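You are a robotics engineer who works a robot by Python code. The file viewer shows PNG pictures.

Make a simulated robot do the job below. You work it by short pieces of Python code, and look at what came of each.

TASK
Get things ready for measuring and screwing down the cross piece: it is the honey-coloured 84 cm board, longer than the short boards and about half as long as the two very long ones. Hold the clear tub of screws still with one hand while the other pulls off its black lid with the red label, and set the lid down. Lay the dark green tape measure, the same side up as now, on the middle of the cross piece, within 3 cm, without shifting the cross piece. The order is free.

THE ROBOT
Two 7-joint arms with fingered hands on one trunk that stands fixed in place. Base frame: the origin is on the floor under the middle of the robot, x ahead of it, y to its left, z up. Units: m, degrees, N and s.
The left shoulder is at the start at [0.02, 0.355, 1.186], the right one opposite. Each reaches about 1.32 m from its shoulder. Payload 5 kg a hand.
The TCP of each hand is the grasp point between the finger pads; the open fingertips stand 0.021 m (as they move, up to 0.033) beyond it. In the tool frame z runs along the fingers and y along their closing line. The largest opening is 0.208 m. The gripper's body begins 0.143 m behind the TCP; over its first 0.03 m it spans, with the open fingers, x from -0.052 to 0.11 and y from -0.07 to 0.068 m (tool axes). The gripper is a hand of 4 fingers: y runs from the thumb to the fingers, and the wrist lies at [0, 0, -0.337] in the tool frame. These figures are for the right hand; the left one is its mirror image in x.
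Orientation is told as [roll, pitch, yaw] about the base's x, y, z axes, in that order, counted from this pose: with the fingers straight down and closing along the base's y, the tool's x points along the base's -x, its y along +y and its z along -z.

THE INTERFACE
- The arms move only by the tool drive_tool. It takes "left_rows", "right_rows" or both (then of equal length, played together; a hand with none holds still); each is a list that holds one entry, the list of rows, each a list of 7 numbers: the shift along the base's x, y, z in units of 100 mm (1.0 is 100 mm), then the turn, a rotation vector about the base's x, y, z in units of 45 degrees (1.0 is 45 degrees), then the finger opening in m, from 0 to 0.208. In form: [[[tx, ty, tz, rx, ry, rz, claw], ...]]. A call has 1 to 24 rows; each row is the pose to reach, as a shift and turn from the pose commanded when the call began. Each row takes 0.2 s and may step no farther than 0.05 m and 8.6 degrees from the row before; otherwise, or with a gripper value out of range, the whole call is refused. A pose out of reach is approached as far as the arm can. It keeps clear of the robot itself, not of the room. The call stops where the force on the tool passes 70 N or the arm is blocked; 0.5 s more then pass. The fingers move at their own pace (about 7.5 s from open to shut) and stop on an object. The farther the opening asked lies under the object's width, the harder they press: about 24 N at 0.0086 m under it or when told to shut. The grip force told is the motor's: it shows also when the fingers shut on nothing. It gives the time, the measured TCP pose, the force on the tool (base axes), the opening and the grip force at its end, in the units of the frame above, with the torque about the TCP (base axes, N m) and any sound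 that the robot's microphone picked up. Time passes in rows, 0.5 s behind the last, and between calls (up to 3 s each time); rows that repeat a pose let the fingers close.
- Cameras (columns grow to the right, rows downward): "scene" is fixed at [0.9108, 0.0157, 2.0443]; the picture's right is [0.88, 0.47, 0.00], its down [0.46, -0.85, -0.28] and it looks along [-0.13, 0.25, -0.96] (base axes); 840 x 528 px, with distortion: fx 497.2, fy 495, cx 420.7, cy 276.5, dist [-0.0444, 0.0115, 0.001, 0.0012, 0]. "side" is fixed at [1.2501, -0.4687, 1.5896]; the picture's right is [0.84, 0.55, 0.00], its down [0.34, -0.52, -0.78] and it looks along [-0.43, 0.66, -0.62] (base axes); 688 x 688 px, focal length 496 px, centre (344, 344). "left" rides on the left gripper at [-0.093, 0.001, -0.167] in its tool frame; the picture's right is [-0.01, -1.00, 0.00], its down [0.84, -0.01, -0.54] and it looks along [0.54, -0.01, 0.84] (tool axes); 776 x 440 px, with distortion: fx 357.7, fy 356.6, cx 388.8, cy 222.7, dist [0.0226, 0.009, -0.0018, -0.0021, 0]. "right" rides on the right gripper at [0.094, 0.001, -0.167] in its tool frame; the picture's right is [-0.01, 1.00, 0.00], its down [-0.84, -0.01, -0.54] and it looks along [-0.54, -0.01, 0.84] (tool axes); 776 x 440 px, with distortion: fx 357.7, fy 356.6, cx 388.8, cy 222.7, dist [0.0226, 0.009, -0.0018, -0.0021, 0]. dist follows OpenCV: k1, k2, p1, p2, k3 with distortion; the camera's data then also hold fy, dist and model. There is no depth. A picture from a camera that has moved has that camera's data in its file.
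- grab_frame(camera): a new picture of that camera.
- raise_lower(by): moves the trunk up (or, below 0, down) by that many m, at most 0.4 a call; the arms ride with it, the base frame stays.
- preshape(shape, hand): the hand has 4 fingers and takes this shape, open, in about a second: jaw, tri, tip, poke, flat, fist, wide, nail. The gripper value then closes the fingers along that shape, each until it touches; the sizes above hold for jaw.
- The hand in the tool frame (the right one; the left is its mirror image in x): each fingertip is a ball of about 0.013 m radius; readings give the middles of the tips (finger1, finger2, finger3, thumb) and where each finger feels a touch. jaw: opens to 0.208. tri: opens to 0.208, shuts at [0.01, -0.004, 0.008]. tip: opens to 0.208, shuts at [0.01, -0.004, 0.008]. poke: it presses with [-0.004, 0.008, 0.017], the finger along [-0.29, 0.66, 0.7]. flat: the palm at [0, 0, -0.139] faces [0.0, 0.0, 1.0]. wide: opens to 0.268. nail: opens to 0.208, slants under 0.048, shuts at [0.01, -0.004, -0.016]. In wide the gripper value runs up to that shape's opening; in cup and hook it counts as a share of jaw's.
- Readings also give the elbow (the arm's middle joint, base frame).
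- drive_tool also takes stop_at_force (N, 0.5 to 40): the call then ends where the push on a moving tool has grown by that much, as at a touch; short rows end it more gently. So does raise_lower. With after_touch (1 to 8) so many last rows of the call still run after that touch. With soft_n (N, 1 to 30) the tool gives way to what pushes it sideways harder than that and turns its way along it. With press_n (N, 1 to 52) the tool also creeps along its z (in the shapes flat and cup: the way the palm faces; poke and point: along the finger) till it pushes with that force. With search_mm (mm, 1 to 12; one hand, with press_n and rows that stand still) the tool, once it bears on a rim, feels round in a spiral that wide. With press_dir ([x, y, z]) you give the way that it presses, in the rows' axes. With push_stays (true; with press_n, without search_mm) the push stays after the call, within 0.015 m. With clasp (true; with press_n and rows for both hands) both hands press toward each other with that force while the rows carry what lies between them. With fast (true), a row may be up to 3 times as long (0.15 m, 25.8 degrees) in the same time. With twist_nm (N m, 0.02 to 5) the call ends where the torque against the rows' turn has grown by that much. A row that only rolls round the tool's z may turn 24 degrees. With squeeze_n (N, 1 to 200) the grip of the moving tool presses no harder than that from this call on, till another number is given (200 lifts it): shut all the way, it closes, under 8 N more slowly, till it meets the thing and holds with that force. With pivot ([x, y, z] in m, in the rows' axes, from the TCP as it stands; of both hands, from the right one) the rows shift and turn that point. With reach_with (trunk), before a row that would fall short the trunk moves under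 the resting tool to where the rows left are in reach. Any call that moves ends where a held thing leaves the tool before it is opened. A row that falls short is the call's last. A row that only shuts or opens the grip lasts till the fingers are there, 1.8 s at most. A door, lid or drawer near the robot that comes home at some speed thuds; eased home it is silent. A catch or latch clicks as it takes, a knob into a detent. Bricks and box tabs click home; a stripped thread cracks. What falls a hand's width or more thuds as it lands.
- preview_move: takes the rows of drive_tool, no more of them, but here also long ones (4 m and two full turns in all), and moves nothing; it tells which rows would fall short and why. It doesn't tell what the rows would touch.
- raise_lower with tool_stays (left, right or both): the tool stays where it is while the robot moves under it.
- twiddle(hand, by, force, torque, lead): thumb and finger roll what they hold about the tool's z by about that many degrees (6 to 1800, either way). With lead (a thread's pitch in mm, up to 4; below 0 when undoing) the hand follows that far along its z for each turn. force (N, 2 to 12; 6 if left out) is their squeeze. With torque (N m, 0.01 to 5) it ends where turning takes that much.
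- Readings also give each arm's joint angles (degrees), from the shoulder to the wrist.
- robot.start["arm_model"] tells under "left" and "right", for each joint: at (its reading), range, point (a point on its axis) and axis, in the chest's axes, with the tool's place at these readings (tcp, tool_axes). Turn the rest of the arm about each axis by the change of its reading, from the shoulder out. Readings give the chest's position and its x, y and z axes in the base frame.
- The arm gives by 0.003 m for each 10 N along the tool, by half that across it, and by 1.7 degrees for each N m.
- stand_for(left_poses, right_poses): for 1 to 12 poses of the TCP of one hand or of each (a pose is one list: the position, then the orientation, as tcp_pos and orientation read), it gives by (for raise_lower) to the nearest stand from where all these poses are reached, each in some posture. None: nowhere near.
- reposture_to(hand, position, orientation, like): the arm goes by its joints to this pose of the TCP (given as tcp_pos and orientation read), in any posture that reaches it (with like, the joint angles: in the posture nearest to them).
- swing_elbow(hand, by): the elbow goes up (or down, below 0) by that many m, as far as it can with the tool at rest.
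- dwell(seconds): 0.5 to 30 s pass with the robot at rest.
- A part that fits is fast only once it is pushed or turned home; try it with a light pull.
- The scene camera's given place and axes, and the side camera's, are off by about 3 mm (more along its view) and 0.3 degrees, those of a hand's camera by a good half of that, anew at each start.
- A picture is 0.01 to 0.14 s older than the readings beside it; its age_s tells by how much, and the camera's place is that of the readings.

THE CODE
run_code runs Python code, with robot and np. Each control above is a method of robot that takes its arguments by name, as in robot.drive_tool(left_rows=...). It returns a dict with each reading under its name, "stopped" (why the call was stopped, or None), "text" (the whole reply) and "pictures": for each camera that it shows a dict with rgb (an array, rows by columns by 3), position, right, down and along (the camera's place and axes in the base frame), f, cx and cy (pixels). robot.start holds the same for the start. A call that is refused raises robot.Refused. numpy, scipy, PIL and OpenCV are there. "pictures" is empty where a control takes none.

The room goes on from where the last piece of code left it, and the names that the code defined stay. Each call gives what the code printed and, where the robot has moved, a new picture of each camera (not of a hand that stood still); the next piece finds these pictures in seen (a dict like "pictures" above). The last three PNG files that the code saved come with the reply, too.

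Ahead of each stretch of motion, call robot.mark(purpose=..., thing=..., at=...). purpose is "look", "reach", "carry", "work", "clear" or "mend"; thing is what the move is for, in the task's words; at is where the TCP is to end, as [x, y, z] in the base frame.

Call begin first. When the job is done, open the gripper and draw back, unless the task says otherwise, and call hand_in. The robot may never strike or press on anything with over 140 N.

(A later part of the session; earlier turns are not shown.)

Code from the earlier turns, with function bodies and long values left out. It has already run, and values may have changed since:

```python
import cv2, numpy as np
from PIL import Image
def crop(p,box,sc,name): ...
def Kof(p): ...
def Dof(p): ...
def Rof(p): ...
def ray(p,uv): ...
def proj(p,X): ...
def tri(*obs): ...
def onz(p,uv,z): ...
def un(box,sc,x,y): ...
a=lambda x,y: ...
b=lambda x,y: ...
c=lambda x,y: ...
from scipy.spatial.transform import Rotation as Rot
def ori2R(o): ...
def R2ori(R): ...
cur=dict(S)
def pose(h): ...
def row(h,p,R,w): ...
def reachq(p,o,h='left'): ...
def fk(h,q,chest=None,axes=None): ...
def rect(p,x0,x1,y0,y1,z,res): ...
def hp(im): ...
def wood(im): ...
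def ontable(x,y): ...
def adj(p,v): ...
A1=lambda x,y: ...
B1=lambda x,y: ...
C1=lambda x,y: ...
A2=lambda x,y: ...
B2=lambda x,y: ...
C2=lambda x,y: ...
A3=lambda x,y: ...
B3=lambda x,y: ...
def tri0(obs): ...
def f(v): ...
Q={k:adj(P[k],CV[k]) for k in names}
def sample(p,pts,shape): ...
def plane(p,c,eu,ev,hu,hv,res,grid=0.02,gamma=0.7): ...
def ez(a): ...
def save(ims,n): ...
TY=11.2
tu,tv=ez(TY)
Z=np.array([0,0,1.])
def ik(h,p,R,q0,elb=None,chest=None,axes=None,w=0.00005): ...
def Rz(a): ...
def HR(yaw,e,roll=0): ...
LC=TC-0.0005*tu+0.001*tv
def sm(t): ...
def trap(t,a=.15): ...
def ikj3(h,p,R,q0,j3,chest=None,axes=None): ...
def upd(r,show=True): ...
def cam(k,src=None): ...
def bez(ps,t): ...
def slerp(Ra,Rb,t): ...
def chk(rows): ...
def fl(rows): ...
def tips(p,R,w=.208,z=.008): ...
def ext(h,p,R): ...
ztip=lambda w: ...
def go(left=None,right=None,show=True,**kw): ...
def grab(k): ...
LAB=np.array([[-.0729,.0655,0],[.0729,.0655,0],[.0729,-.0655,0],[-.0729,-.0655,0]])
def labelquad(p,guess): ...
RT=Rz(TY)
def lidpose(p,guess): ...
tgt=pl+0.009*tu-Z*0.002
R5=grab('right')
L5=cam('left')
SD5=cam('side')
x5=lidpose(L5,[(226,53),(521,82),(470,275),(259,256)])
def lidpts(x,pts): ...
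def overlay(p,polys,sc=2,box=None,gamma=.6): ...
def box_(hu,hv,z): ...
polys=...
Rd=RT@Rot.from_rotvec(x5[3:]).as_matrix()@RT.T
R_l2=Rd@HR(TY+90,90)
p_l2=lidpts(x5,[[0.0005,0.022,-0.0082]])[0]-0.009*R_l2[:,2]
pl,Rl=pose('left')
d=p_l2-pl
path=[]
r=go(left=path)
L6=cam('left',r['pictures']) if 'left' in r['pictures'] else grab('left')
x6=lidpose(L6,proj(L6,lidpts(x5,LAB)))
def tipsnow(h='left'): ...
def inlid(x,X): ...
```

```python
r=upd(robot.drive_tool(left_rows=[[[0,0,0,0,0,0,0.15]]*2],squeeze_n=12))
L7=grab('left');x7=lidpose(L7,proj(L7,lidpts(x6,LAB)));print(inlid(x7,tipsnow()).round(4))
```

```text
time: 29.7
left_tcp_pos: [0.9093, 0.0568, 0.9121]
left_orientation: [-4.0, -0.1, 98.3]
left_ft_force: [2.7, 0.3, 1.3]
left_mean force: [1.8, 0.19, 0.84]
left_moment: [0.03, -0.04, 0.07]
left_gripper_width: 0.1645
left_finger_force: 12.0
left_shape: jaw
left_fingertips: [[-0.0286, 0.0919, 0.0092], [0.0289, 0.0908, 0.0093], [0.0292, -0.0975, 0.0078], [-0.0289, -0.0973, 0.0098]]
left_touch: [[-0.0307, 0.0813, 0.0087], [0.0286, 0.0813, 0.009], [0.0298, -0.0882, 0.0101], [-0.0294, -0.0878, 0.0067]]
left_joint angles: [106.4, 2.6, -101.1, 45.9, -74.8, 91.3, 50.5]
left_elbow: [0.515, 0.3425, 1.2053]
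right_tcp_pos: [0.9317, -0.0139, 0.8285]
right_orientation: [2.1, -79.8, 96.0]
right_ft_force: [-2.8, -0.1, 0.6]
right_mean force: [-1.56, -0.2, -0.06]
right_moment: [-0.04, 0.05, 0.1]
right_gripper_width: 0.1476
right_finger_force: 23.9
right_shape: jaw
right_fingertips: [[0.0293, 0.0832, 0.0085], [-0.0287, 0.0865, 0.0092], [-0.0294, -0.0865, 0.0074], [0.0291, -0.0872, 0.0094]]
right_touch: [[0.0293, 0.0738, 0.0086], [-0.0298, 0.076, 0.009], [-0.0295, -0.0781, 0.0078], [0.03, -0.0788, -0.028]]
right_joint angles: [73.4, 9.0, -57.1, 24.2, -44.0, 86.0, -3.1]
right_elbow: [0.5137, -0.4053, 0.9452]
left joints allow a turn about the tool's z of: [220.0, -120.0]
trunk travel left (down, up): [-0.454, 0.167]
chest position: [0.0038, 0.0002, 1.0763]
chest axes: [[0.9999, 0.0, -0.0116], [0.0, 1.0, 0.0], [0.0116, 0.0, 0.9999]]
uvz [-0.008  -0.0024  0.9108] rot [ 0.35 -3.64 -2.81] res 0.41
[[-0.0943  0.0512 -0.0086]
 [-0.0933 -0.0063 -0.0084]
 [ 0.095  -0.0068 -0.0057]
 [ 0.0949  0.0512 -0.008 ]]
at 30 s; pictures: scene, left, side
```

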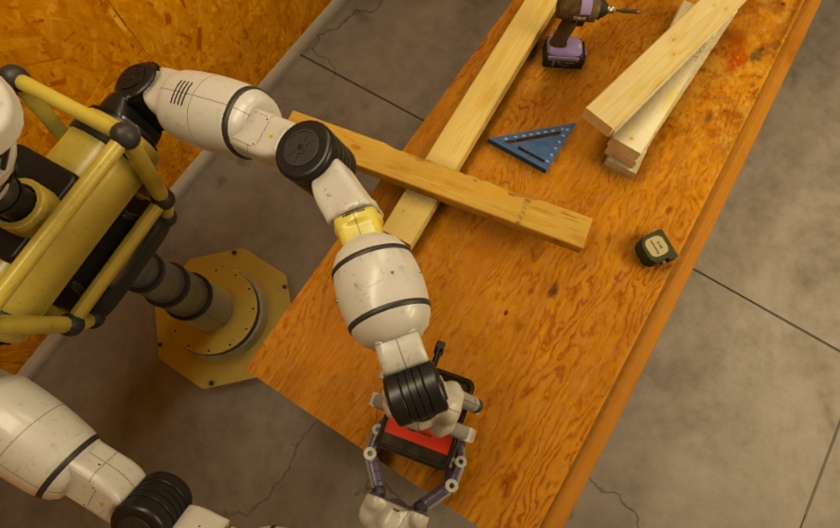

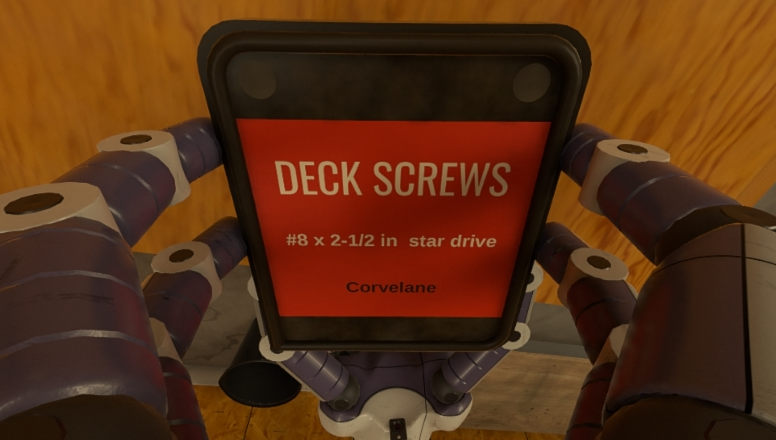

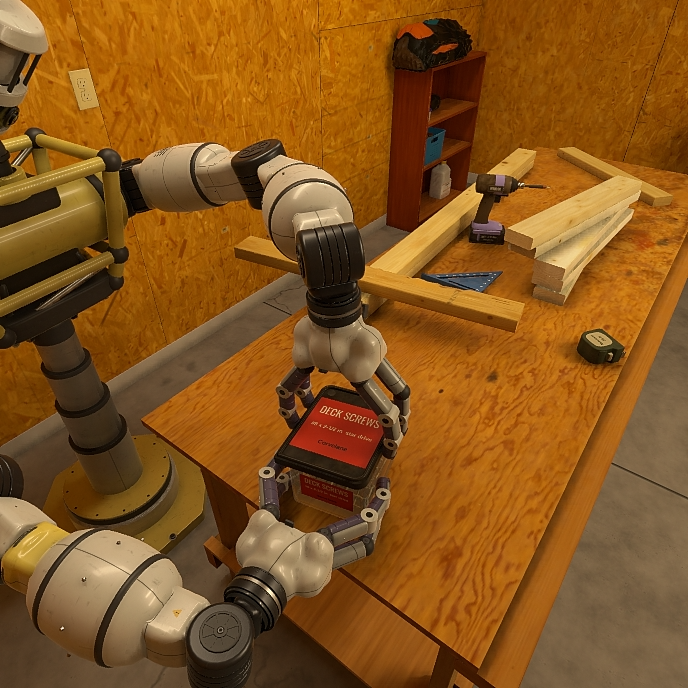

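```python
pl,Rl=pose('left')
tgt=pl+Z*.04+.001*tu
robot.mark(purpose='work',thing='pull the black lid off the tub',at=[float(x) for x in tgt])
r=go(left=[(pl+Z*dz+.001*tu,Rl,0.15) for dz in (.002,.005,.009,.014,.020,.027,.034,.04)])
L8=grab('left');x8=lidpose(L8,proj(L7,lidpts(x7,LAB)));print(inlid(x8,tipsnow()).round(4))
```

```text
left (8, np.float64(0.007), np.float64(0.0), np.float64(0.0))
time: 31.8
left_tcp_pos: [0.9091, 0.0585, 0.9509]
left_orientation: [-3.7, -0.2, 98.0]
left_ft_force: [-0.2, 1.7, -0.8]
left_moment: [-0.08, 0.03, 0.0]
left_gripper_width: 0.1628
left_finger_force: 11.6
left_shape: jaw
left_fingertips: [[-0.0286, 0.0919, 0.0092], [0.0289, 0.0918, 0.0087], [0.0296, -0.0961, 0.0083], [-0.0295, -0.0965, 0.0089]]
left_touch: [[-0.0298, 0.0814, 0.0088], [0.029, 0.0823, 0.0096], [0.0301, -0.0861, 0.0088], [-0.0284, -0.0865, 0.007]]
left_joint angles: [108.2, 1.4, -100.2, 42.8, -74.1, 94.1, 48.7]
left_elbow: [0.5136, 0.3338, 1.2214]
right_tcp_pos: [0.9322, -0.0139, 0.8285]
right_orientation: [2.3, -79.8, 95.8]
right_ft_force: [-0.2, 0.2, -0.5]
right_moment: [-0.06, 0.04, 0.02]
right_gripper_width: 0.1476
right_finger_force: 23.8
right_shape: jaw
right_fingertips: [[0.0293, 0.0832, 0.0085], [-0.0287, 0.0865, 0.0092], [-0.0294, -0.0865, 0.0074], [0.0291, -0.0872, 0.0094]]
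right_touch: [[0.0284, 0.074, 0.0092], [-0.0302, 0.0765, 0.0094], [-0.0304, -0.0778, 0.0075], [0.0295, -0.0791, -0.0281]]
right_joint angles: [73.3, 9.0, -57.1, 24.3, -44.0, 85.9, -3.0]
right_elbow: [0.5137, -0.4053, 0.9452]
left joints allow a turn about the tool's z of: [220.0, -120.0]
trunk travel left (down, up): [-0.454, 0.167]
chest position: [0.0038, 0.0003, 1.0763]
chest axes: [[0.9999, 0.0, -0.0116], [0.0, 1.0, -0.0002], [0.0116, 0.0002, 0.9999]]
left err [-0.0012  0.0015 -0.0012] [ 0.06  0.31 -0.3 ]
stopped None
uvz [-1.000e-02  1.000e-04  9.503e-01] rot [ 0.5  -3.67 -2.77] res 0.62
[[-0.092   0.0511 -0.0091]
 [-0.0924 -0.0064 -0.0082]
 [ 0.0955 -0.0085 -0.0076]
 [ 0.0964  0.0506 -0.0087]]
at 32 s; pictures: scene, left, side
```

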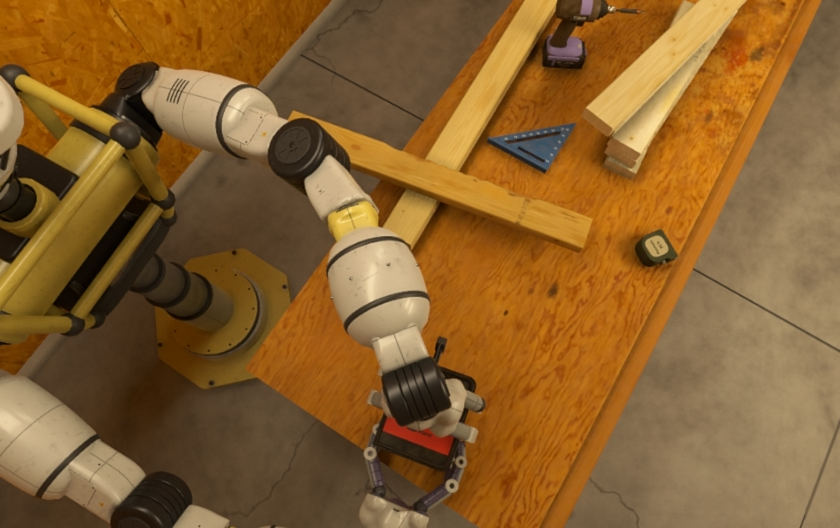

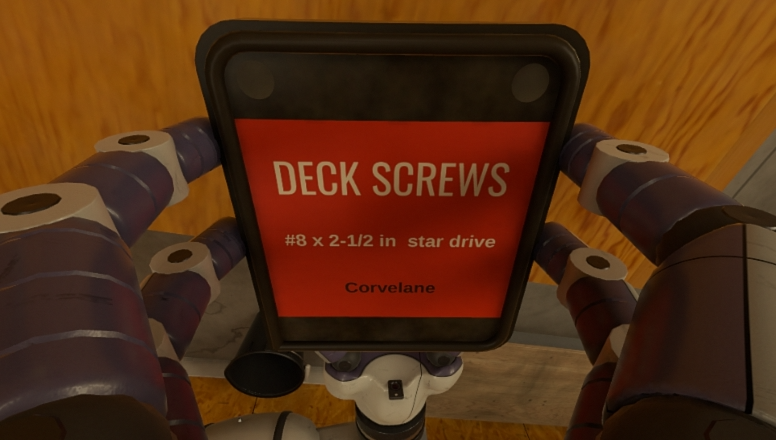

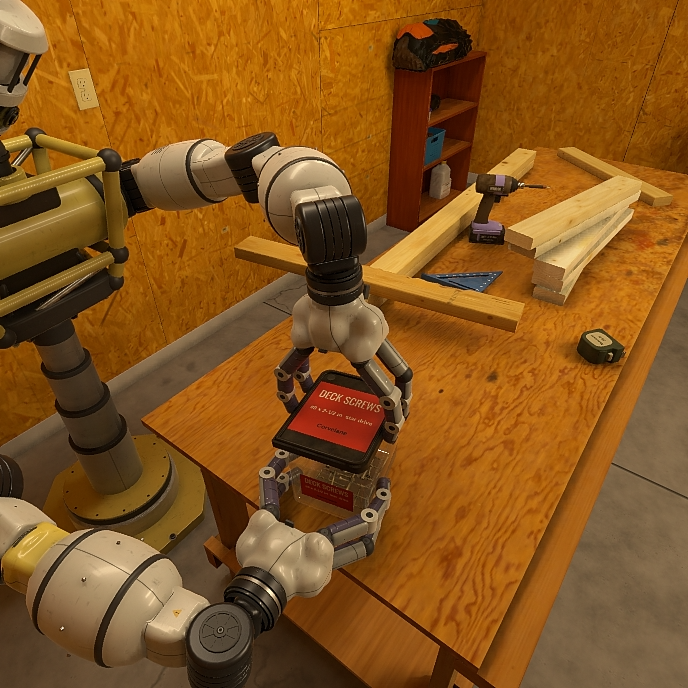

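```python
pl,Rl=pose('left')
R_set=HR(94,90);p_set=np.array([0.86,0.32,0.7995]);p_ab=p_set+Z*.012
for j3 in (-100,-80): print(ikj3('left',p_set,R_set,np.array(cur['left_joint angles']),j3))
ts=[trap(t,.25) for t in np.linspace(0,1,17)[1:]]
path=[(bez([pl,[0.88,0.22,0.965],[0.86,0.325,0.95],p_ab],t),slerp(Rl,R_set,t),0.15) for t in ts]
for p,R,w in path[6:]: print(p.round(3),'lid edge v',((p-LC)@tv-.124-.011).round(3),'z',(p[2]-.022).round(3))
go(left=path,preview=True)
robot.mark(purpose='carry',thing='black lid with the red label',at=[float(x) for x in p_set])
r=go(left=path,show=False)
if not r['stopped']:
    pl,Rl=pose('left')
    r=go(left=[(np.r_[pl[:2],z],R_set,.15) for z in np.linspace(pl[2],0.7985,7)[1:]],stop_at_force=3)
```

```text
(array([ 100.4,   31.3, -100. ,   71.5,  -80.6,   88. ,   43.3]), 0.0, array([0.473, 0.589, 1.147]))
(array([ 89.2,  31.3, -80. ,  71.5, -94.2,  98.4,  43.8]), 0.0, array([0.478, 0.589, 1.071]))
[0.878 0.227 0.947] lid edge v 0.058 z 0.925
[0.874 0.252 0.938] lid edge v 0.083 z 0.916
[0.87  0.273 0.927] lid edge v 0.105 z 0.905
[0.866 0.29  0.912] lid edge v 0.123 z 0.89
[0.864 0.304 0.894] lid edge v 0.137 z 0.872
[0.862 0.314 0.871] lid edge v 0.146 z 0.849
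[0.861 0.319 0.847] lid edge v 0.151 z 0.825
[0.86  0.32  0.828] lid edge v 0.153 z 0.806
[0.86  0.32  0.816] lid edge v 0.153 z 0.794
[0.86  0.32  0.812] lid edge v 0.153 z 0.79
left (16, np.float64(0.0345), np.float64(0.45), np.float64(0.45))
every row is in reach
left fingertips at the last pose, as now bent (base frame): [[0.767, 0.341, 0.803], [0.771, 0.283, 0.803], [0.958, 0.296, 0.804], [0.954, 0.354, 0.803]]
left (16, np.float64(0.0345), np.float64(0.45), np.float64(0.45))
left err [-0.0011 -0.0003 -0.0006] [0.4  0.03 0.3 ]
stopped None
left (6, np.float64(0.0021), np.float64(0.5), np.float64(0.5))
time: 37.0
left_tcp_pos: [0.861, 0.3186, 0.8048]
left_orientation: [-0.2, 0.1, 94.0]
left_ft_force: [0.6, 0.0, -0.5]
left_moment: [0.01, 0.06, 0.01]
left_gripper_width: 0.1634
left_finger_force: 11.7
left_shape: jaw
left_fingertips: [[-0.0286, 0.0919, 0.0092], [0.0289, 0.0918, 0.0087], [0.0296, -0.0961, 0.0083], [-0.0295, -0.0965, 0.0089]]
left_touch: [[-0.0295, 0.083, 0.0097], [0.0288, 0.0821, 0.0087], [0.0299, -0.085, 0.0083], [-0.0289, -0.0856, 0.0069]]
left_joint angles: [102.8, 30.7, -103.8, 71.2, -77.8, 86.1, 42.8]
left_elbow: [0.4719, 0.5818, 1.1653]
right_tcp_pos: [0.9324, -0.014, 0.8285]
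right_orientation: [2.3, -79.8, 95.7]
right_ft_force: [0.5, -0.3, -1.2]
right_moment: [-0.03, -0.02, -0.02]
right_gripper_width: 0.1476
right_finger_force: 23.8
right_shape: jaw
right_fingertips: [[0.0293, 0.0832, 0.0085], [-0.0287, 0.0865, 0.0092], [-0.0294, -0.0865, 0.0074], [0.0291, -0.0872, 0.0094]]
right_touch: [[0.0293, 0.0738, 0.0092], [-0.0302, 0.0756, 0.0091], [-0.0298, -0.078, 0.0081], [0.03, -0.079, -0.0285]]
right_joint angles: [73.3, 9.1, -57.1, 24.4, -44.0, 85.8, -3.0]
right_elbow: [0.5115, -0.4055, 0.9432]
left joints allow a turn about the tool's z of: [210.0, -130.0]
trunk travel left (down, up): [-0.454, 0.167]
chest position: [0.0038, 0.0002, 1.0764]
chest axes: [[0.9999, 0.0, -0.0116], [0.0, 1.0, 0.0], [0.0116, 0.0, 0.9999]]
stopped in row 6 (left hand): the force on the tool changed by as much as was asked; the commanded pose now lies on the row's line, as far along as the tool got
stopped stopped in row 6 (left hand): the force on the tool changed by as much as was asked; the commanded pose now lies on the row's line, as far along as the tool got
at 37 s; pictures: scene, left, side
```

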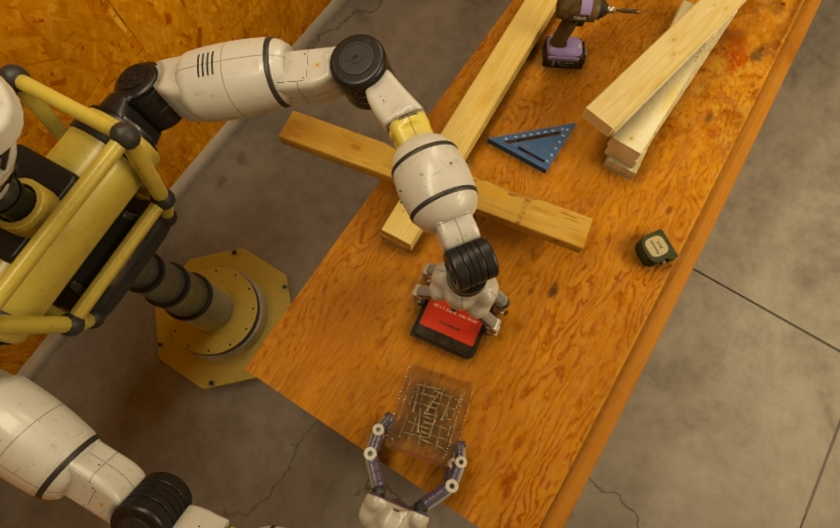

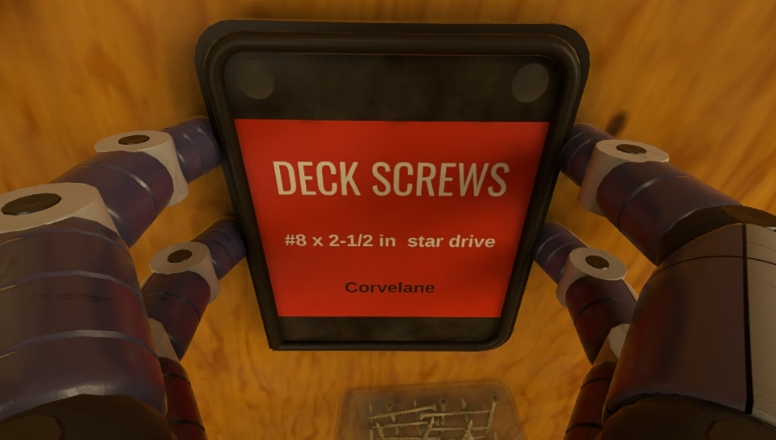

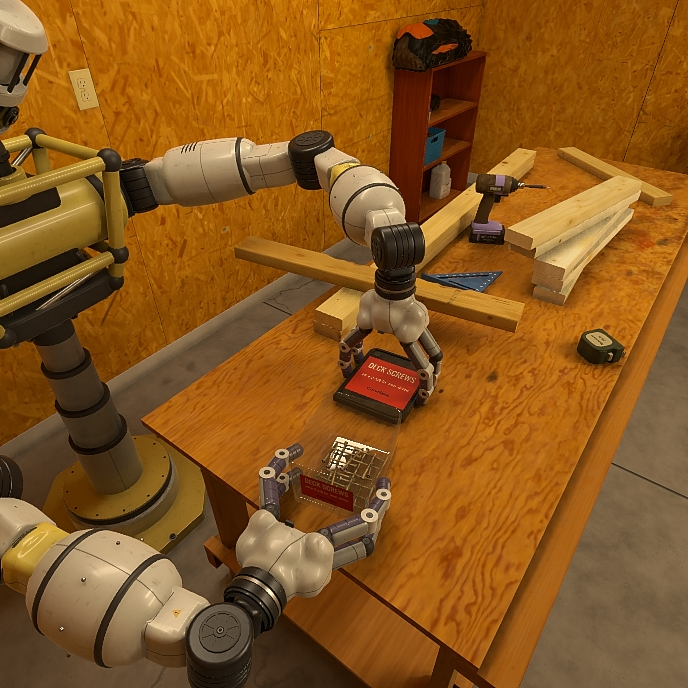

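```python
pl,Rl=pose('left');pr,Rr=pose('right')
p_back=pr-0.14*Rr[:,2]+Z*0.015+np.array([-.004,0,0]);R_back=HR(92,16);print(ext('right',p_back,R_back))
pathL=[];pathR=[]
for i in range(1,15):
    a_=sm(max(0,(i-5)/9))
    pathL.append((pl-Z*.0015*min(1,i/2)+a_*np.array([0.004,0.004,0.075]),Rl,0.188))
    pathR.append((pr+(p_back-pr)*a_,slerp(Rr,R_back,a_**2),0.195))
robot.mark(purpose='clear',thing='black lid and clear tub of screws',at=[float(x) for x in pathL[-1][0]])
go(left=pathL,right=pathR,preview=True)
r=go(left=pathL,right=pathR)
```

```text
0.9497
left (14, np.float64(0.0125), np.float64(0.0), np.float64(0.0))
right (14, np.float64(0.0237), np.float64(1.79), np.float64(1.79))
every row is in reach
left fingertips at the last pose, as now bent (base frame): [[0.771, 0.345, 0.868], [0.775, 0.287, 0.868], [0.962, 0.3, 0.869], [0.958, 0.358, 0.868]]
right fingertips at the last pose, as now bent (base frame): [[0.865, -0.152, 0.839], [0.862, -0.136, 0.895], [1.034, -0.131, 0.895], [1.036, -0.146, 0.839]]
left (14, np.float64(0.0125), np.float64(0.0), np.float64(0.0))
right (14, np.float64(0.0237), np.float64(1.79), np.float64(1.79))
time: 41.3
left_tcp_pos: [0.8661, 0.3234, 0.8761]
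left_orientation: [-0.3, 0.1, 93.9]
left_ft_force: [-0.2, -0.4, 0.3]
left_moment: [-0.02, 0.03, -0.01]
left_gripper_width: 0.1885
left_finger_force: 0.1
left_shape: jaw
left_fingertips: [[-0.0294, 0.1067, 0.0091], [0.0293, 0.1071, 0.0092], [0.0297, -0.108, 0.0079], [-0.0288, -0.1062, 0.0083]]
left_joint angles: [106.4, 30.0, -101.8, 68.4, -76.1, 91.2, 41.1]
left_elbow: [0.4656, 0.5791, 1.1916]
right_tcp_pos: [0.948, -0.1489, 0.8693]
right_orientation: [0.2, -73.8, 91.4]
right_ft_force: [0.2, 0.3, 0.0]
right_moment: [0.02, -0.03, -0.02]
right_gripper_width: 0.1947
right_finger_force: 0.2
right_shape: jaw
right_fingertips: [[0.029, 0.1106, 0.0077], [-0.0289, 0.1111, 0.0084], [-0.0287, -0.1096, 0.0074], [0.0294, -0.1111, 0.0077]]
right_joint angles: [73.9, 23.1, -57.7, 38.9, -46.2, 82.5, 5.5]
right_elbow: [0.4888, -0.5245, 0.9563]
left joints allow a turn about the tool's z of: [210.0, -130.0]
right joints allow a turn about the tool's z of: [170.0, -180.0]
trunk travel left (down, up): [-0.454, 0.167]
chest position: [0.0039, 0.0002, 1.0763]
chest axes: [[0.9999, -0.0001, -0.0117], [0.0001, 1.0, 0.0], [0.0117, 0.0, 0.9999]]
left err [ 0.0011  0.0008 -0.0022] [ 0.01 -0.1  -0.1 ]
right err [0.0003 0.0015 0.001 ] [-0.2   0.05 -0.41]
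stopped None
at 41 s; pictures: scene, right, left, side
```

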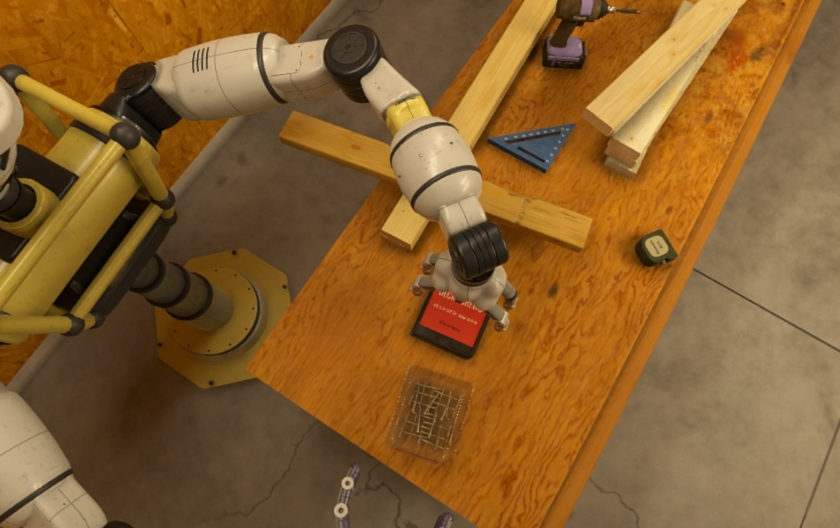

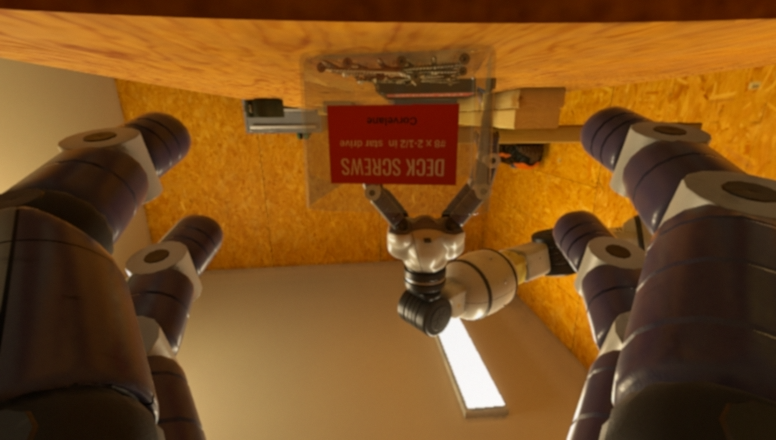

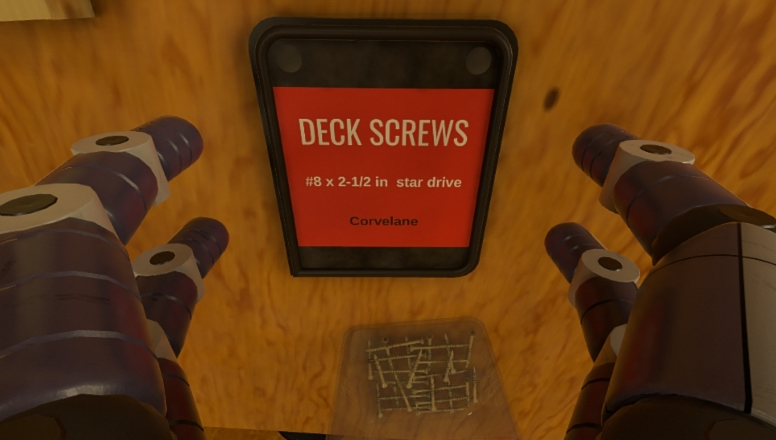

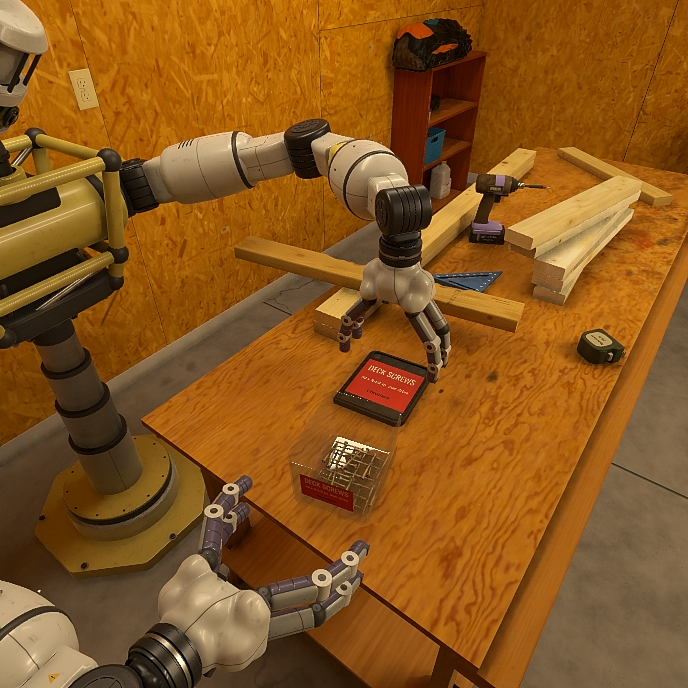

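```python
L9=cam('left');x9=lidpose(L9,[(273,87),(494,89),(463,248),(301,246)])
CB=np.array([[0.2248,0.5657],[0.2347,0.4818],[1.0695,0.5717],[1.06,0.6546]]);CC=np.r_[CB.mean(0),0.8925]
CA=np.degrees(np.arctan2(*(CB[2]+CB[3]-CB[0]-CB[1])[::-1]));cu,cv_=ez(CA);print(CC,CA)
def dboard(X):
    d=np.atleast_2d(X)-(CC-Z*.019);l=np.abs(np.stack([d@cu,d@cv_,d[:,2]],1))-[.421,.0445,.019]
    return np.linalg.norm(np.clip(l,0,None),axis=1)+np.minimum(l.max(1),0)
def handpts(w):
    pts=[]
    for z in np.linspace(-.221,-.139,9):
        for y in np.linspace(-.074,.074,11):
            for x in (-.056,.056): pts.append([x,y,z,0])
        for x in np.linspace(-.056,.056,7):
            for y in (-.074,.074): pts.append([x,y,z,0])
    for z in (-.24,-.26,-.28): pts.append([0,0,z,.05])
    pts.append([0,0,-.337,.068]);pts.append([-.097,0,-.167,.024])
    s=w/.208;ch=np.array([[.05,-.15],[.06+.035*s,-.07],[.036+.076*s,-.02],[w/2+.013,.008]])
    for a_,b_ in zip(ch,ch[1:]):
        for t in np.linspace(0,1,5):
            y,z=a_+(b_-a_)*t
            for sx in (1,-1):
                for sy in (1,-1): pts.append([sx*.029,sy*y,z,.016 if z<0 else .013])
    return np.array(pts)
def clear(p,R,w):
    h=handpts(w);return round(float((dboard(p+h[:,:3]@R.T)-h[:,3]).min()),4)
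def armclear(q):
    pts=fk('left',q)[2];X=np.vstack([np.linspace(pts[1],pts[3],15),np.linspace(pts[3],pts[5],15)]);return round(float(dboard(X).min()-.09),3)
FT=np.array([.029,0,.008])
def at_tip(F,yaw,L=.978,emax=60):
    lo,hi=10,emax
    for i in range(25):
        e=(lo+hi)/2;R=HR(yaw,e)
        if ext('left',F-R@FT,R)>L: hi=e
        else: lo=e
    R=HR(yaw,lo);return F-R@FT,R,lo
for name,F,yaw,w in [('direct pinch',[1.255,.70,.815],5,.1),('direct pinch',[1.246,.697,.815],28,.1),('top',[1.246,.699,.839],16,.022),('top',[1.246,.699,.839],10,.022),('top',[1.246,.699,.839],22,.022)]:
    p,R,e=at_tip(np.array(F),yaw);print(name,yaw,round(e,1),p.round(3),clear(p,R,w))
F0=np.array([1.246,.699,.839])
p_top,R_top,e_top=at_tip(F0,16)
pl,Rl=pose('left');p_hov=p_top+Z*.035
ts=[trap(t,.2) for t in np.linspace(0,1,25)[1:]]
path=[(bez([pl,[0.90,0.33,1.03],[1.17,0.62,1.03],p_hov],t),HR(94+(16-94)*t,90+(e_top-90)*t),.022) for t in ts]
q=np.array(cur['left_joint angles'])
for i,(p,R,w) in enumerate(path):
    q,e,el=ik('left',p,R,q);print(p.round(3),ext('left',p,R),q,el,clear(p,R,max(.022,.188-.0055*i)),armclear(q))
go(left=path,preview=True)
go(left=path[1:]+[(p_top,R_top,.022)],preview=True)
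```

```text
uvz [-0.0074  0.2644  0.7939] rot [ 0.49  0.3  -7.19] res 0.24
[0.64725 0.56845 0.8925 ] 6.1111424562252585
direct pinch 5 20.0 [1.257 0.7   0.845] -0.0133
direct pinch 28 23.4 [1.25  0.699 0.845] -0.0152
top 16 27.5 [1.252 0.701 0.868] 0.014
top 10 26.8 [1.252 0.7   0.868] 0.0118
top 22 26.7 [1.251 0.701 0.869] 0.0096
[0.867 0.324 0.879] 0.855 [ 106.5   29.6 -101.9   67.9  -76.1   91.7   40.6] [0.47  0.576 1.194] 0.1728 0.146
[0.869 0.324 0.886] 0.8586 [ 106.9   28.9 -102.1   67.   -76.4   92.7   39.1] [0.471 0.57  1.199] 0.1703 0.147
[0.873 0.326 0.898] 0.8647 [ 107.7   27.6 -102.4   65.5  -77.    94.1   36.6] [0.474 0.56  1.205] 0.1658 0.15
[0.88  0.331 0.913] 0.8735 [ 108.6   26.  -103.    63.3  -78.    95.8   32.8] [0.478 0.546 1.214] 0.1593 0.154
[0.892 0.34  0.93 ] 0.8847 [ 109.6   24.  -103.9   60.4  -79.6   97.5   27.5] [0.481 0.53  1.224] 0.1487 0.158
[0.907 0.354 0.947] 0.8962 [ 110.5   22.2 -105.    57.2  -81.7   98.4   21.5] [0.484 0.515 1.232] 0.1374 0.162
[0.925 0.37  0.961] 0.9067 [ 111.1   20.6 -106.2   54.2  -84.    98.5   15.3] [0.486 0.502 1.238] 0.1266 0.165
[0.945 0.389 0.972] 0.916 [ 111.6   19.4 -107.5   51.3  -86.5   97.8    9. ] [0.488 0.491 1.241] 0.1168 0.168
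[0.968 0.411 0.981] 0.9239 [ 111.7   18.5 -108.8   48.6  -89.    96.1    2.9] [0.49  0.484 1.243] 0.1084 0.169
[0.991 0.434 0.988] 0.9305 [ 111.7   18.  -110.    46.3  -91.5   93.7   -3. ] [0.491 0.48  1.242] 0.1022 0.169
[1.016 0.459 0.993] 0.9358 [ 111.4   17.9 -111.1   44.4  -93.9   90.5   -8.5] [0.492 0.48  1.239] 0.0953 0.168
[1.041 0.484 0.995] 0.9399 [ 111.    18.2 -112.1   42.7  -96.2   86.6  -13.5] [0.493 0.482 1.235] 0.0799 0.166
[1.067 0.511 0.995] 0.9432 [ 110.3   18.8 -113.    41.4  -98.3   82.1  -18.2] [0.494 0.487 1.228] 0.0686 0.163
[1.093 0.537 0.993] 0.9458 [ 109.5   19.7 -113.7   40.3 -100.3   77.   -22.4] [0.494 0.495 1.22 ] 0.0629 0.16
[1.118 0.563 0.988] 0.9482 [ 108.4   20.8 -114.2   39.3 -102.1   71.4  -26.4] [0.494 0.505 1.21 ] 0.0574 0.156
[1.143 0.589 0.981] 0.9506 [ 107.1   22.  -114.5   38.2 -103.7   65.3  -30.1] [0.494 0.515 1.198] 0.0548 0.151
[1.167 0.613 0.972] 0.9533 [ 105.5   23.3 -114.6   36.9 -105.    58.9  -33.7] [0.493 0.526 1.184] 0.0619 0.145
[1.189 0.636 0.961] 0.9567 [ 103.6   24.4 -114.4   35.2 -105.8   52.   -37.5] [0.493 0.536 1.168] 0.0716 0.138
[1.209 0.658 0.948] 0.961 [ 101.3   25.4 -113.8   33.  -105.9   44.8  -41.8] [0.493 0.544 1.149] 0.0782 0.129
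[1.227 0.675 0.934] 0.9658 [  98.8   26.  -112.6   30.1 -105.    37.9  -46.8] [0.494 0.548 1.129] 0.0706 0.12
[1.239 0.687 0.921] 0.9703 [  96.4   26.2 -111.    27.2 -103.2   32.4  -52.2] [0.496 0.549 1.11 ] 0.0586 0.109
[1.246 0.695 0.911] 0.9738 [  94.5   26.  -109.1   24.4 -100.8   28.6  -57.5] [0.497 0.547 1.095] 0.0517 0.092
[1.251 0.699 0.905] 0.976 [  93.2   25.7 -107.4   22.4  -98.8   26.4  -61.8] [0.499 0.545 1.086] 0.046 0.081
[1.252 0.701 0.903] 0.9768 [  92.7   25.6 -106.7   21.6  -97.9   25.7  -63.5] [0.499 0.543 1.082] 0.044 0.076
left (24, np.float64(0.037), np.float64(5.21), np.float64(5.27))
every row is in reach
left fingertips at the last pose, as now bent (base frame): [[1.241, 0.808, 0.926], [1.215, 0.801, 0.875], [1.274, 0.594, 0.874], [1.3, 0.603, 0.926]]
left (24, np.float64(0.037), np.float64(5.21), np.float64(5.27))
every row is in reach
left fingertips at the last pose, as now bent (base frame): [[1.241, 0.808, 0.891], [1.215, 0.801, 0.84], [1.274, 0.594, 0.839], [1.3, 0.603, 0.891]]
at 41 s; pictures: scene, side
```

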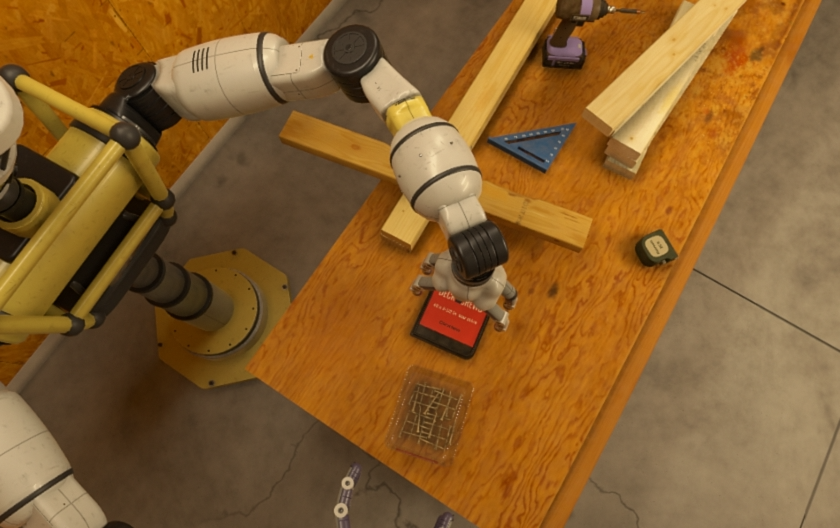

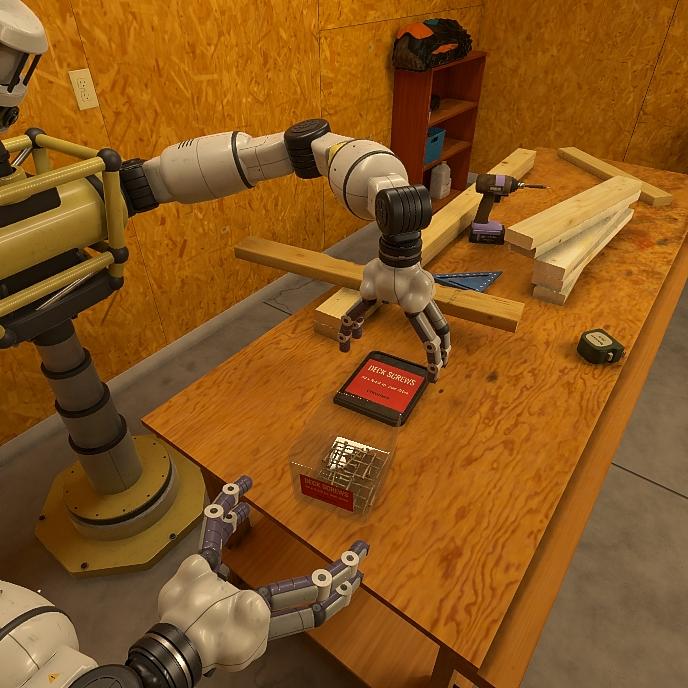

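```python
robot.mark(purpose='reach',thing='dark green tape measure',at=[float(x) for x in p_top])
r=go(left=path,squeeze_n=200)
```

```text
left (24, np.float64(0.037), np.float64(5.21), np.float64(5.27))
time: 46.6
left_tcp_pos: [1.2505, 0.6998, 0.9037]
left_orientation: [-0.1, -62.5, 16.3]
left_ft_force: [0.2, 0.3, 0.0]
left_moment: [0.01, -0.01, 0.04]
left_gripper_width: 0.0218
left_finger_force: 0.1
left_shape: jaw
left_fingertips: [[-0.0292, 0.0242, 0.009], [0.029, 0.0243, 0.0087], [0.0294, -0.0243, 0.0088], [-0.0286, -0.0243, 0.0084]]
left_joint angles: [92.5, 25.9, -104.8, 22.4, -100.7, 26.4, -62.3]
left_elbow: [0.498, 0.5465, 1.0833]
right_tcp_pos: [0.948, -0.1484, 0.8691]
right_orientation: [0.2, -73.8, 91.5]
right_ft_force: [0.0, -0.2, -1.1]
right_moment: [0.05, 0.02, 0.02]
right_gripper_width: 0.1947
right_finger_force: 0.0
right_shape: jaw
right_fingertips: [[0.029, 0.1106, 0.0077], [-0.0289, 0.1111, 0.0084], [-0.0287, -0.1096, 0.0074], [0.0294, -0.1111, 0.0077]]
right_joint angles: [73.8, 23.1, -57.6, 38.9, -46.2, 82.5, 5.5]
right_elbow: [0.4888, -0.5245, 0.9563]
left joints allow a turn about the tool's z of: [110.0, -230.0]
trunk travel left (down, up): [-0.454, 0.167]
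chest position: [0.0041, 0.0, 1.0764]
chest axes: [[0.9999, 0.0001, -0.0118], [-0.0001, 1.0, 0.0002], [0.0118, -0.0002, 0.9999]]
left err [-0.0015 -0.0009  0.0003] [-0.06  0.03  0.21]
stopped None
at 47 s; pictures: scene, left, side
```

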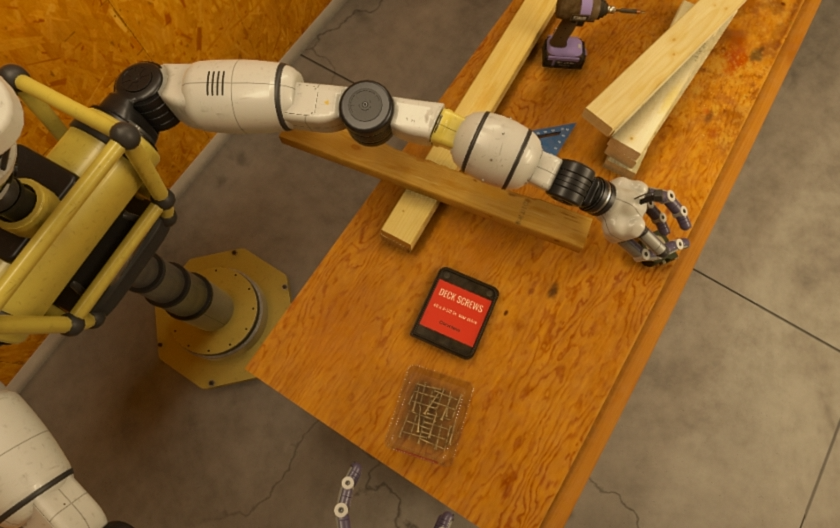

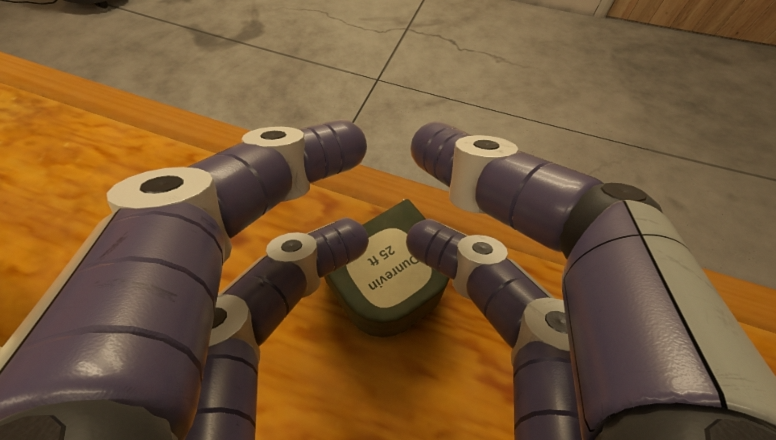

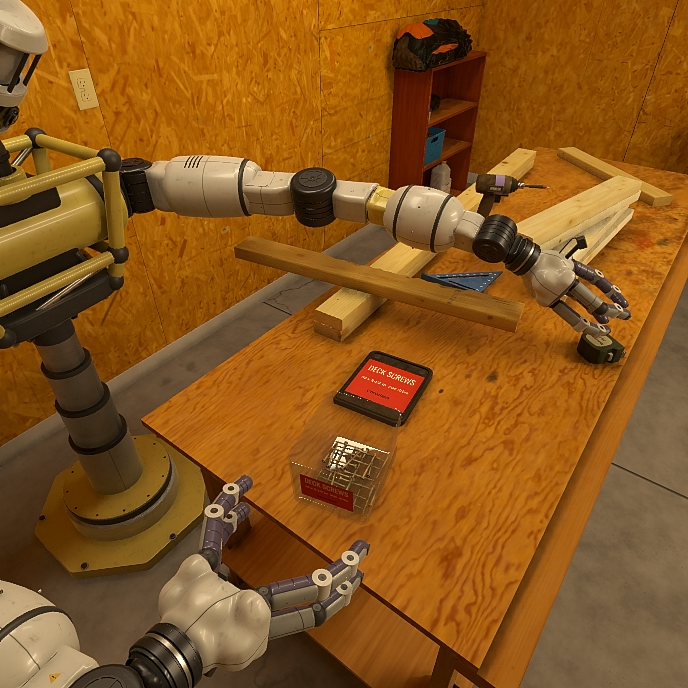

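```python
L10=cam('left');R10=grab('right');SD10=cam('side');SC10=cam('scene')
print(tri((L10,(408,197.5)),(Q['scene'],A3(580,412)),(Q['side'],B3(646,372))))
print(tipsnow().round(4))
save([plane(c_,[1.25,0.70,0.827],*ez(0),.08,.08,.00027,grid=.01) for c_ in (L10,Q['scene'])],'a.png')
save([plane(R10,[1.12,0.66,0.92],ez(0)[0],Z,.24,.16,.0004,grid=.02)],'b.png')
```

```text
(array([1.3066, 0.6997, 0.8289]), [[-0.1, -0.3], [-0.1, 0.0], [-0.0, -0.0]])
[[1.2644 0.729  0.9254]
 [1.2383 0.7215 0.8739]
 [1.2518 0.6748 0.8736]
 [1.2771 0.6822 0.9252]]
at 47 s; pictures: a.png, b.png
```

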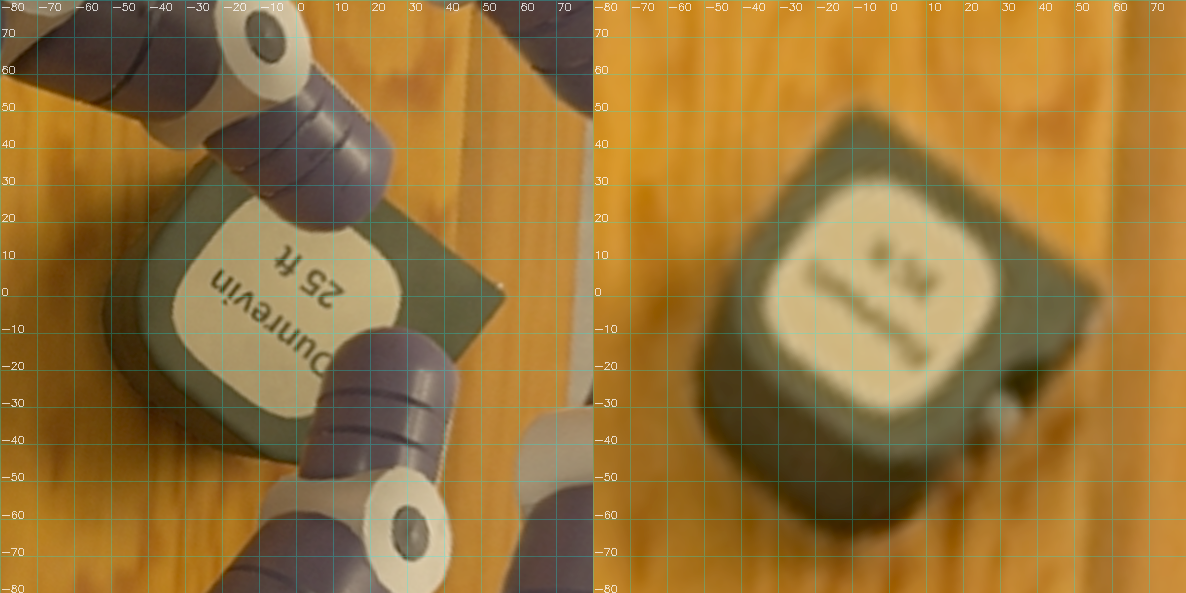

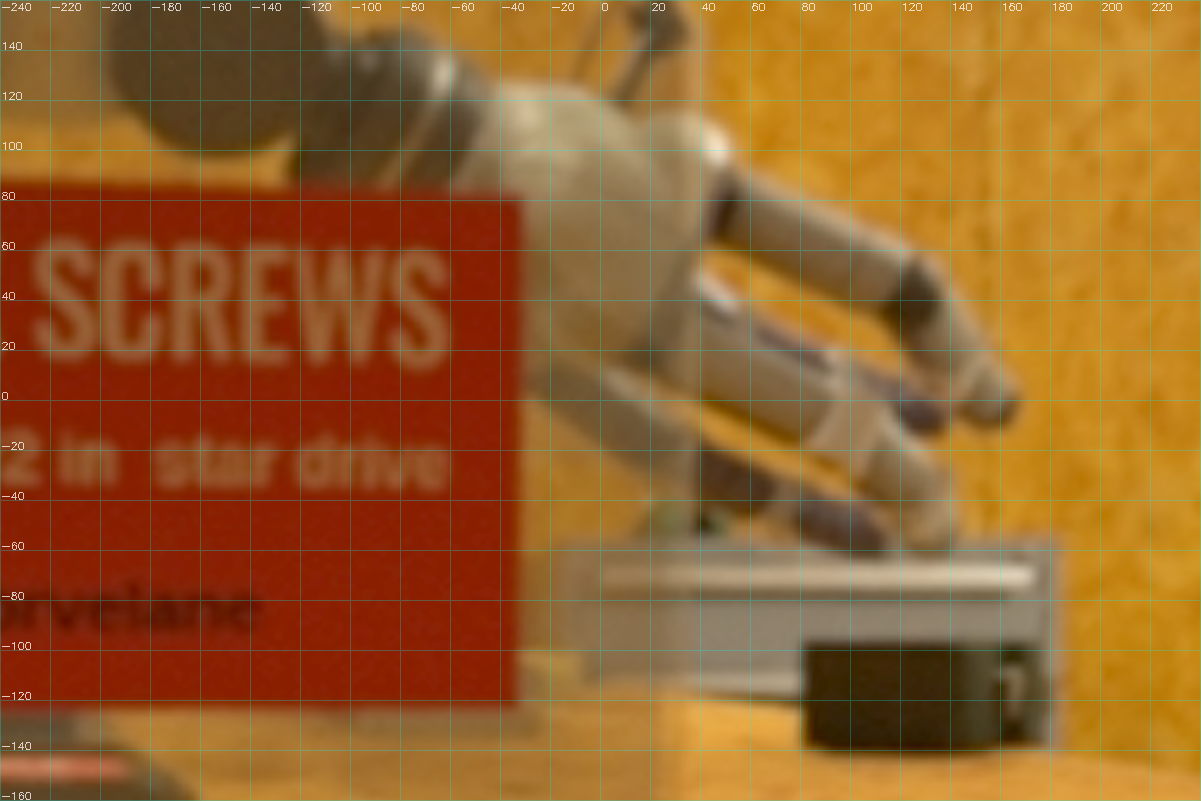

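```python
pl,Rl=pose('left')
tgt=p_top+Z*0.003+np.array([0,0.001,0])
r=go(left=[(pl+(tgt-pl)*sm(t),R_top,.022) for t in np.linspace(0,1,6)[1:]],show=False)
print(cur['left_ft_force'],cur.get('left_touch') if 'left_touch' in r else None,cur['left_elbow'])
pl,Rl=pose('left');F1=pl+Rl@FT
dF=np.array([-.002,-.014,0])
path=[(pl,Rl,.022)]*4
for t in (.15,.4,.7,1):
    R=HR(16,e_top+1.3*t);path.append((F1+dF*t-R@FT,R,.022))
print(ext('left',*path[-1][:2]),clear(*path[-1]))
robot.mark(purpose='work',thing='slide the tape measure into reach',at=[1.12,0.44,0.86])
r=go(left=path,press_n=7,press_dir=[0,0,-1])
L11=grab('left');print(tipsnow().round(4),clear(*pose('left'),.022))
save([plane(c_,[1.25,0.70,0.827],*ez(0),.08,.08,.00027,grid=.01) for c_ in (L10,L11)],'a.png')
```

```text
left (5, np.float64(0.0096), np.float64(0.22), np.float64(0.22))
left err [-0.0011 -0.0006  0.0019] [-0.07 -0.08  0.12]
stopped None
[-0.2, -0.5, 2.1] [None, [0.0375, 0.0211, 0.023], [0.037, -0.022, 0.023], None] [0.5006, 0.5361, 1.0629]
0.9756 0.0191
left (8, np.float64(0.0042), np.float64(0.39), np.float64(0.39))
time: 50.0
left_tcp_pos: [1.2513, 0.688, 0.8721]
left_orientation: [1.0, -61.7, 15.0]
left_ft_force: [2.2, 2.7, 6.4]
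left_moment: [0.01, -0.11, 0.11]
left_gripper_width: 0.0224
left_finger_force: 0.0
left_shape: jaw
left_fingertips: [[-0.0292, 0.0242, 0.009], [0.0294, 0.0215, 0.008], [0.0295, -0.0221, 0.0077], [-0.0286, -0.0243, 0.0084]]
left_touch: [-, -, [0.0375, -0.0192, 0.0228], -]
left_joint angles: [90.8, 24.8, -104.9, 21.3, -101.0, 25.6, -62.1]
left_elbow: [0.5024, 0.5368, 1.0671]
right_tcp_pos: [0.9475, -0.1495, 0.8704]
right_orientation: [0.0, -73.8, 91.5]
right_ft_force: [-0.6, 1.2, -0.1]
right_moment: [-0.01, 0.06, 0.0]
right_gripper_width: 0.1947
right_finger_force: 0.1
right_shape: jaw
right_fingertips: [[0.029, 0.1106, 0.0077], [-0.0289, 0.1111, 0.0084], [-0.0287, -0.1096, 0.0074], [0.0294, -0.1111, 0.0077]]
right_joint angles: [73.8, 23.1, -57.6, 38.9, -46.2, 82.5, 5.5]
right_elbow: [0.4887, -0.5281, 0.9564]
left joints allow a turn about the tool's z of: [110.0, -240.0]
trunk travel left (down, up): [-0.454, 0.167]
chest position: [0.0036, 0.0, 1.0764]
chest axes: [[0.9999, -0.0002, -0.0114], [0.0002, 1.0, 0.0002], [0.0114, -0.0002, 0.9999]]
stopped None
[[1.2657 0.7171 0.8937]
 [1.2387 0.707  0.8426]
 [1.2504 0.665  0.8423]
 [1.2782 0.6702 0.8931]] 0.0174
at 50 s; pictures: scene, left, side, a.png
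```

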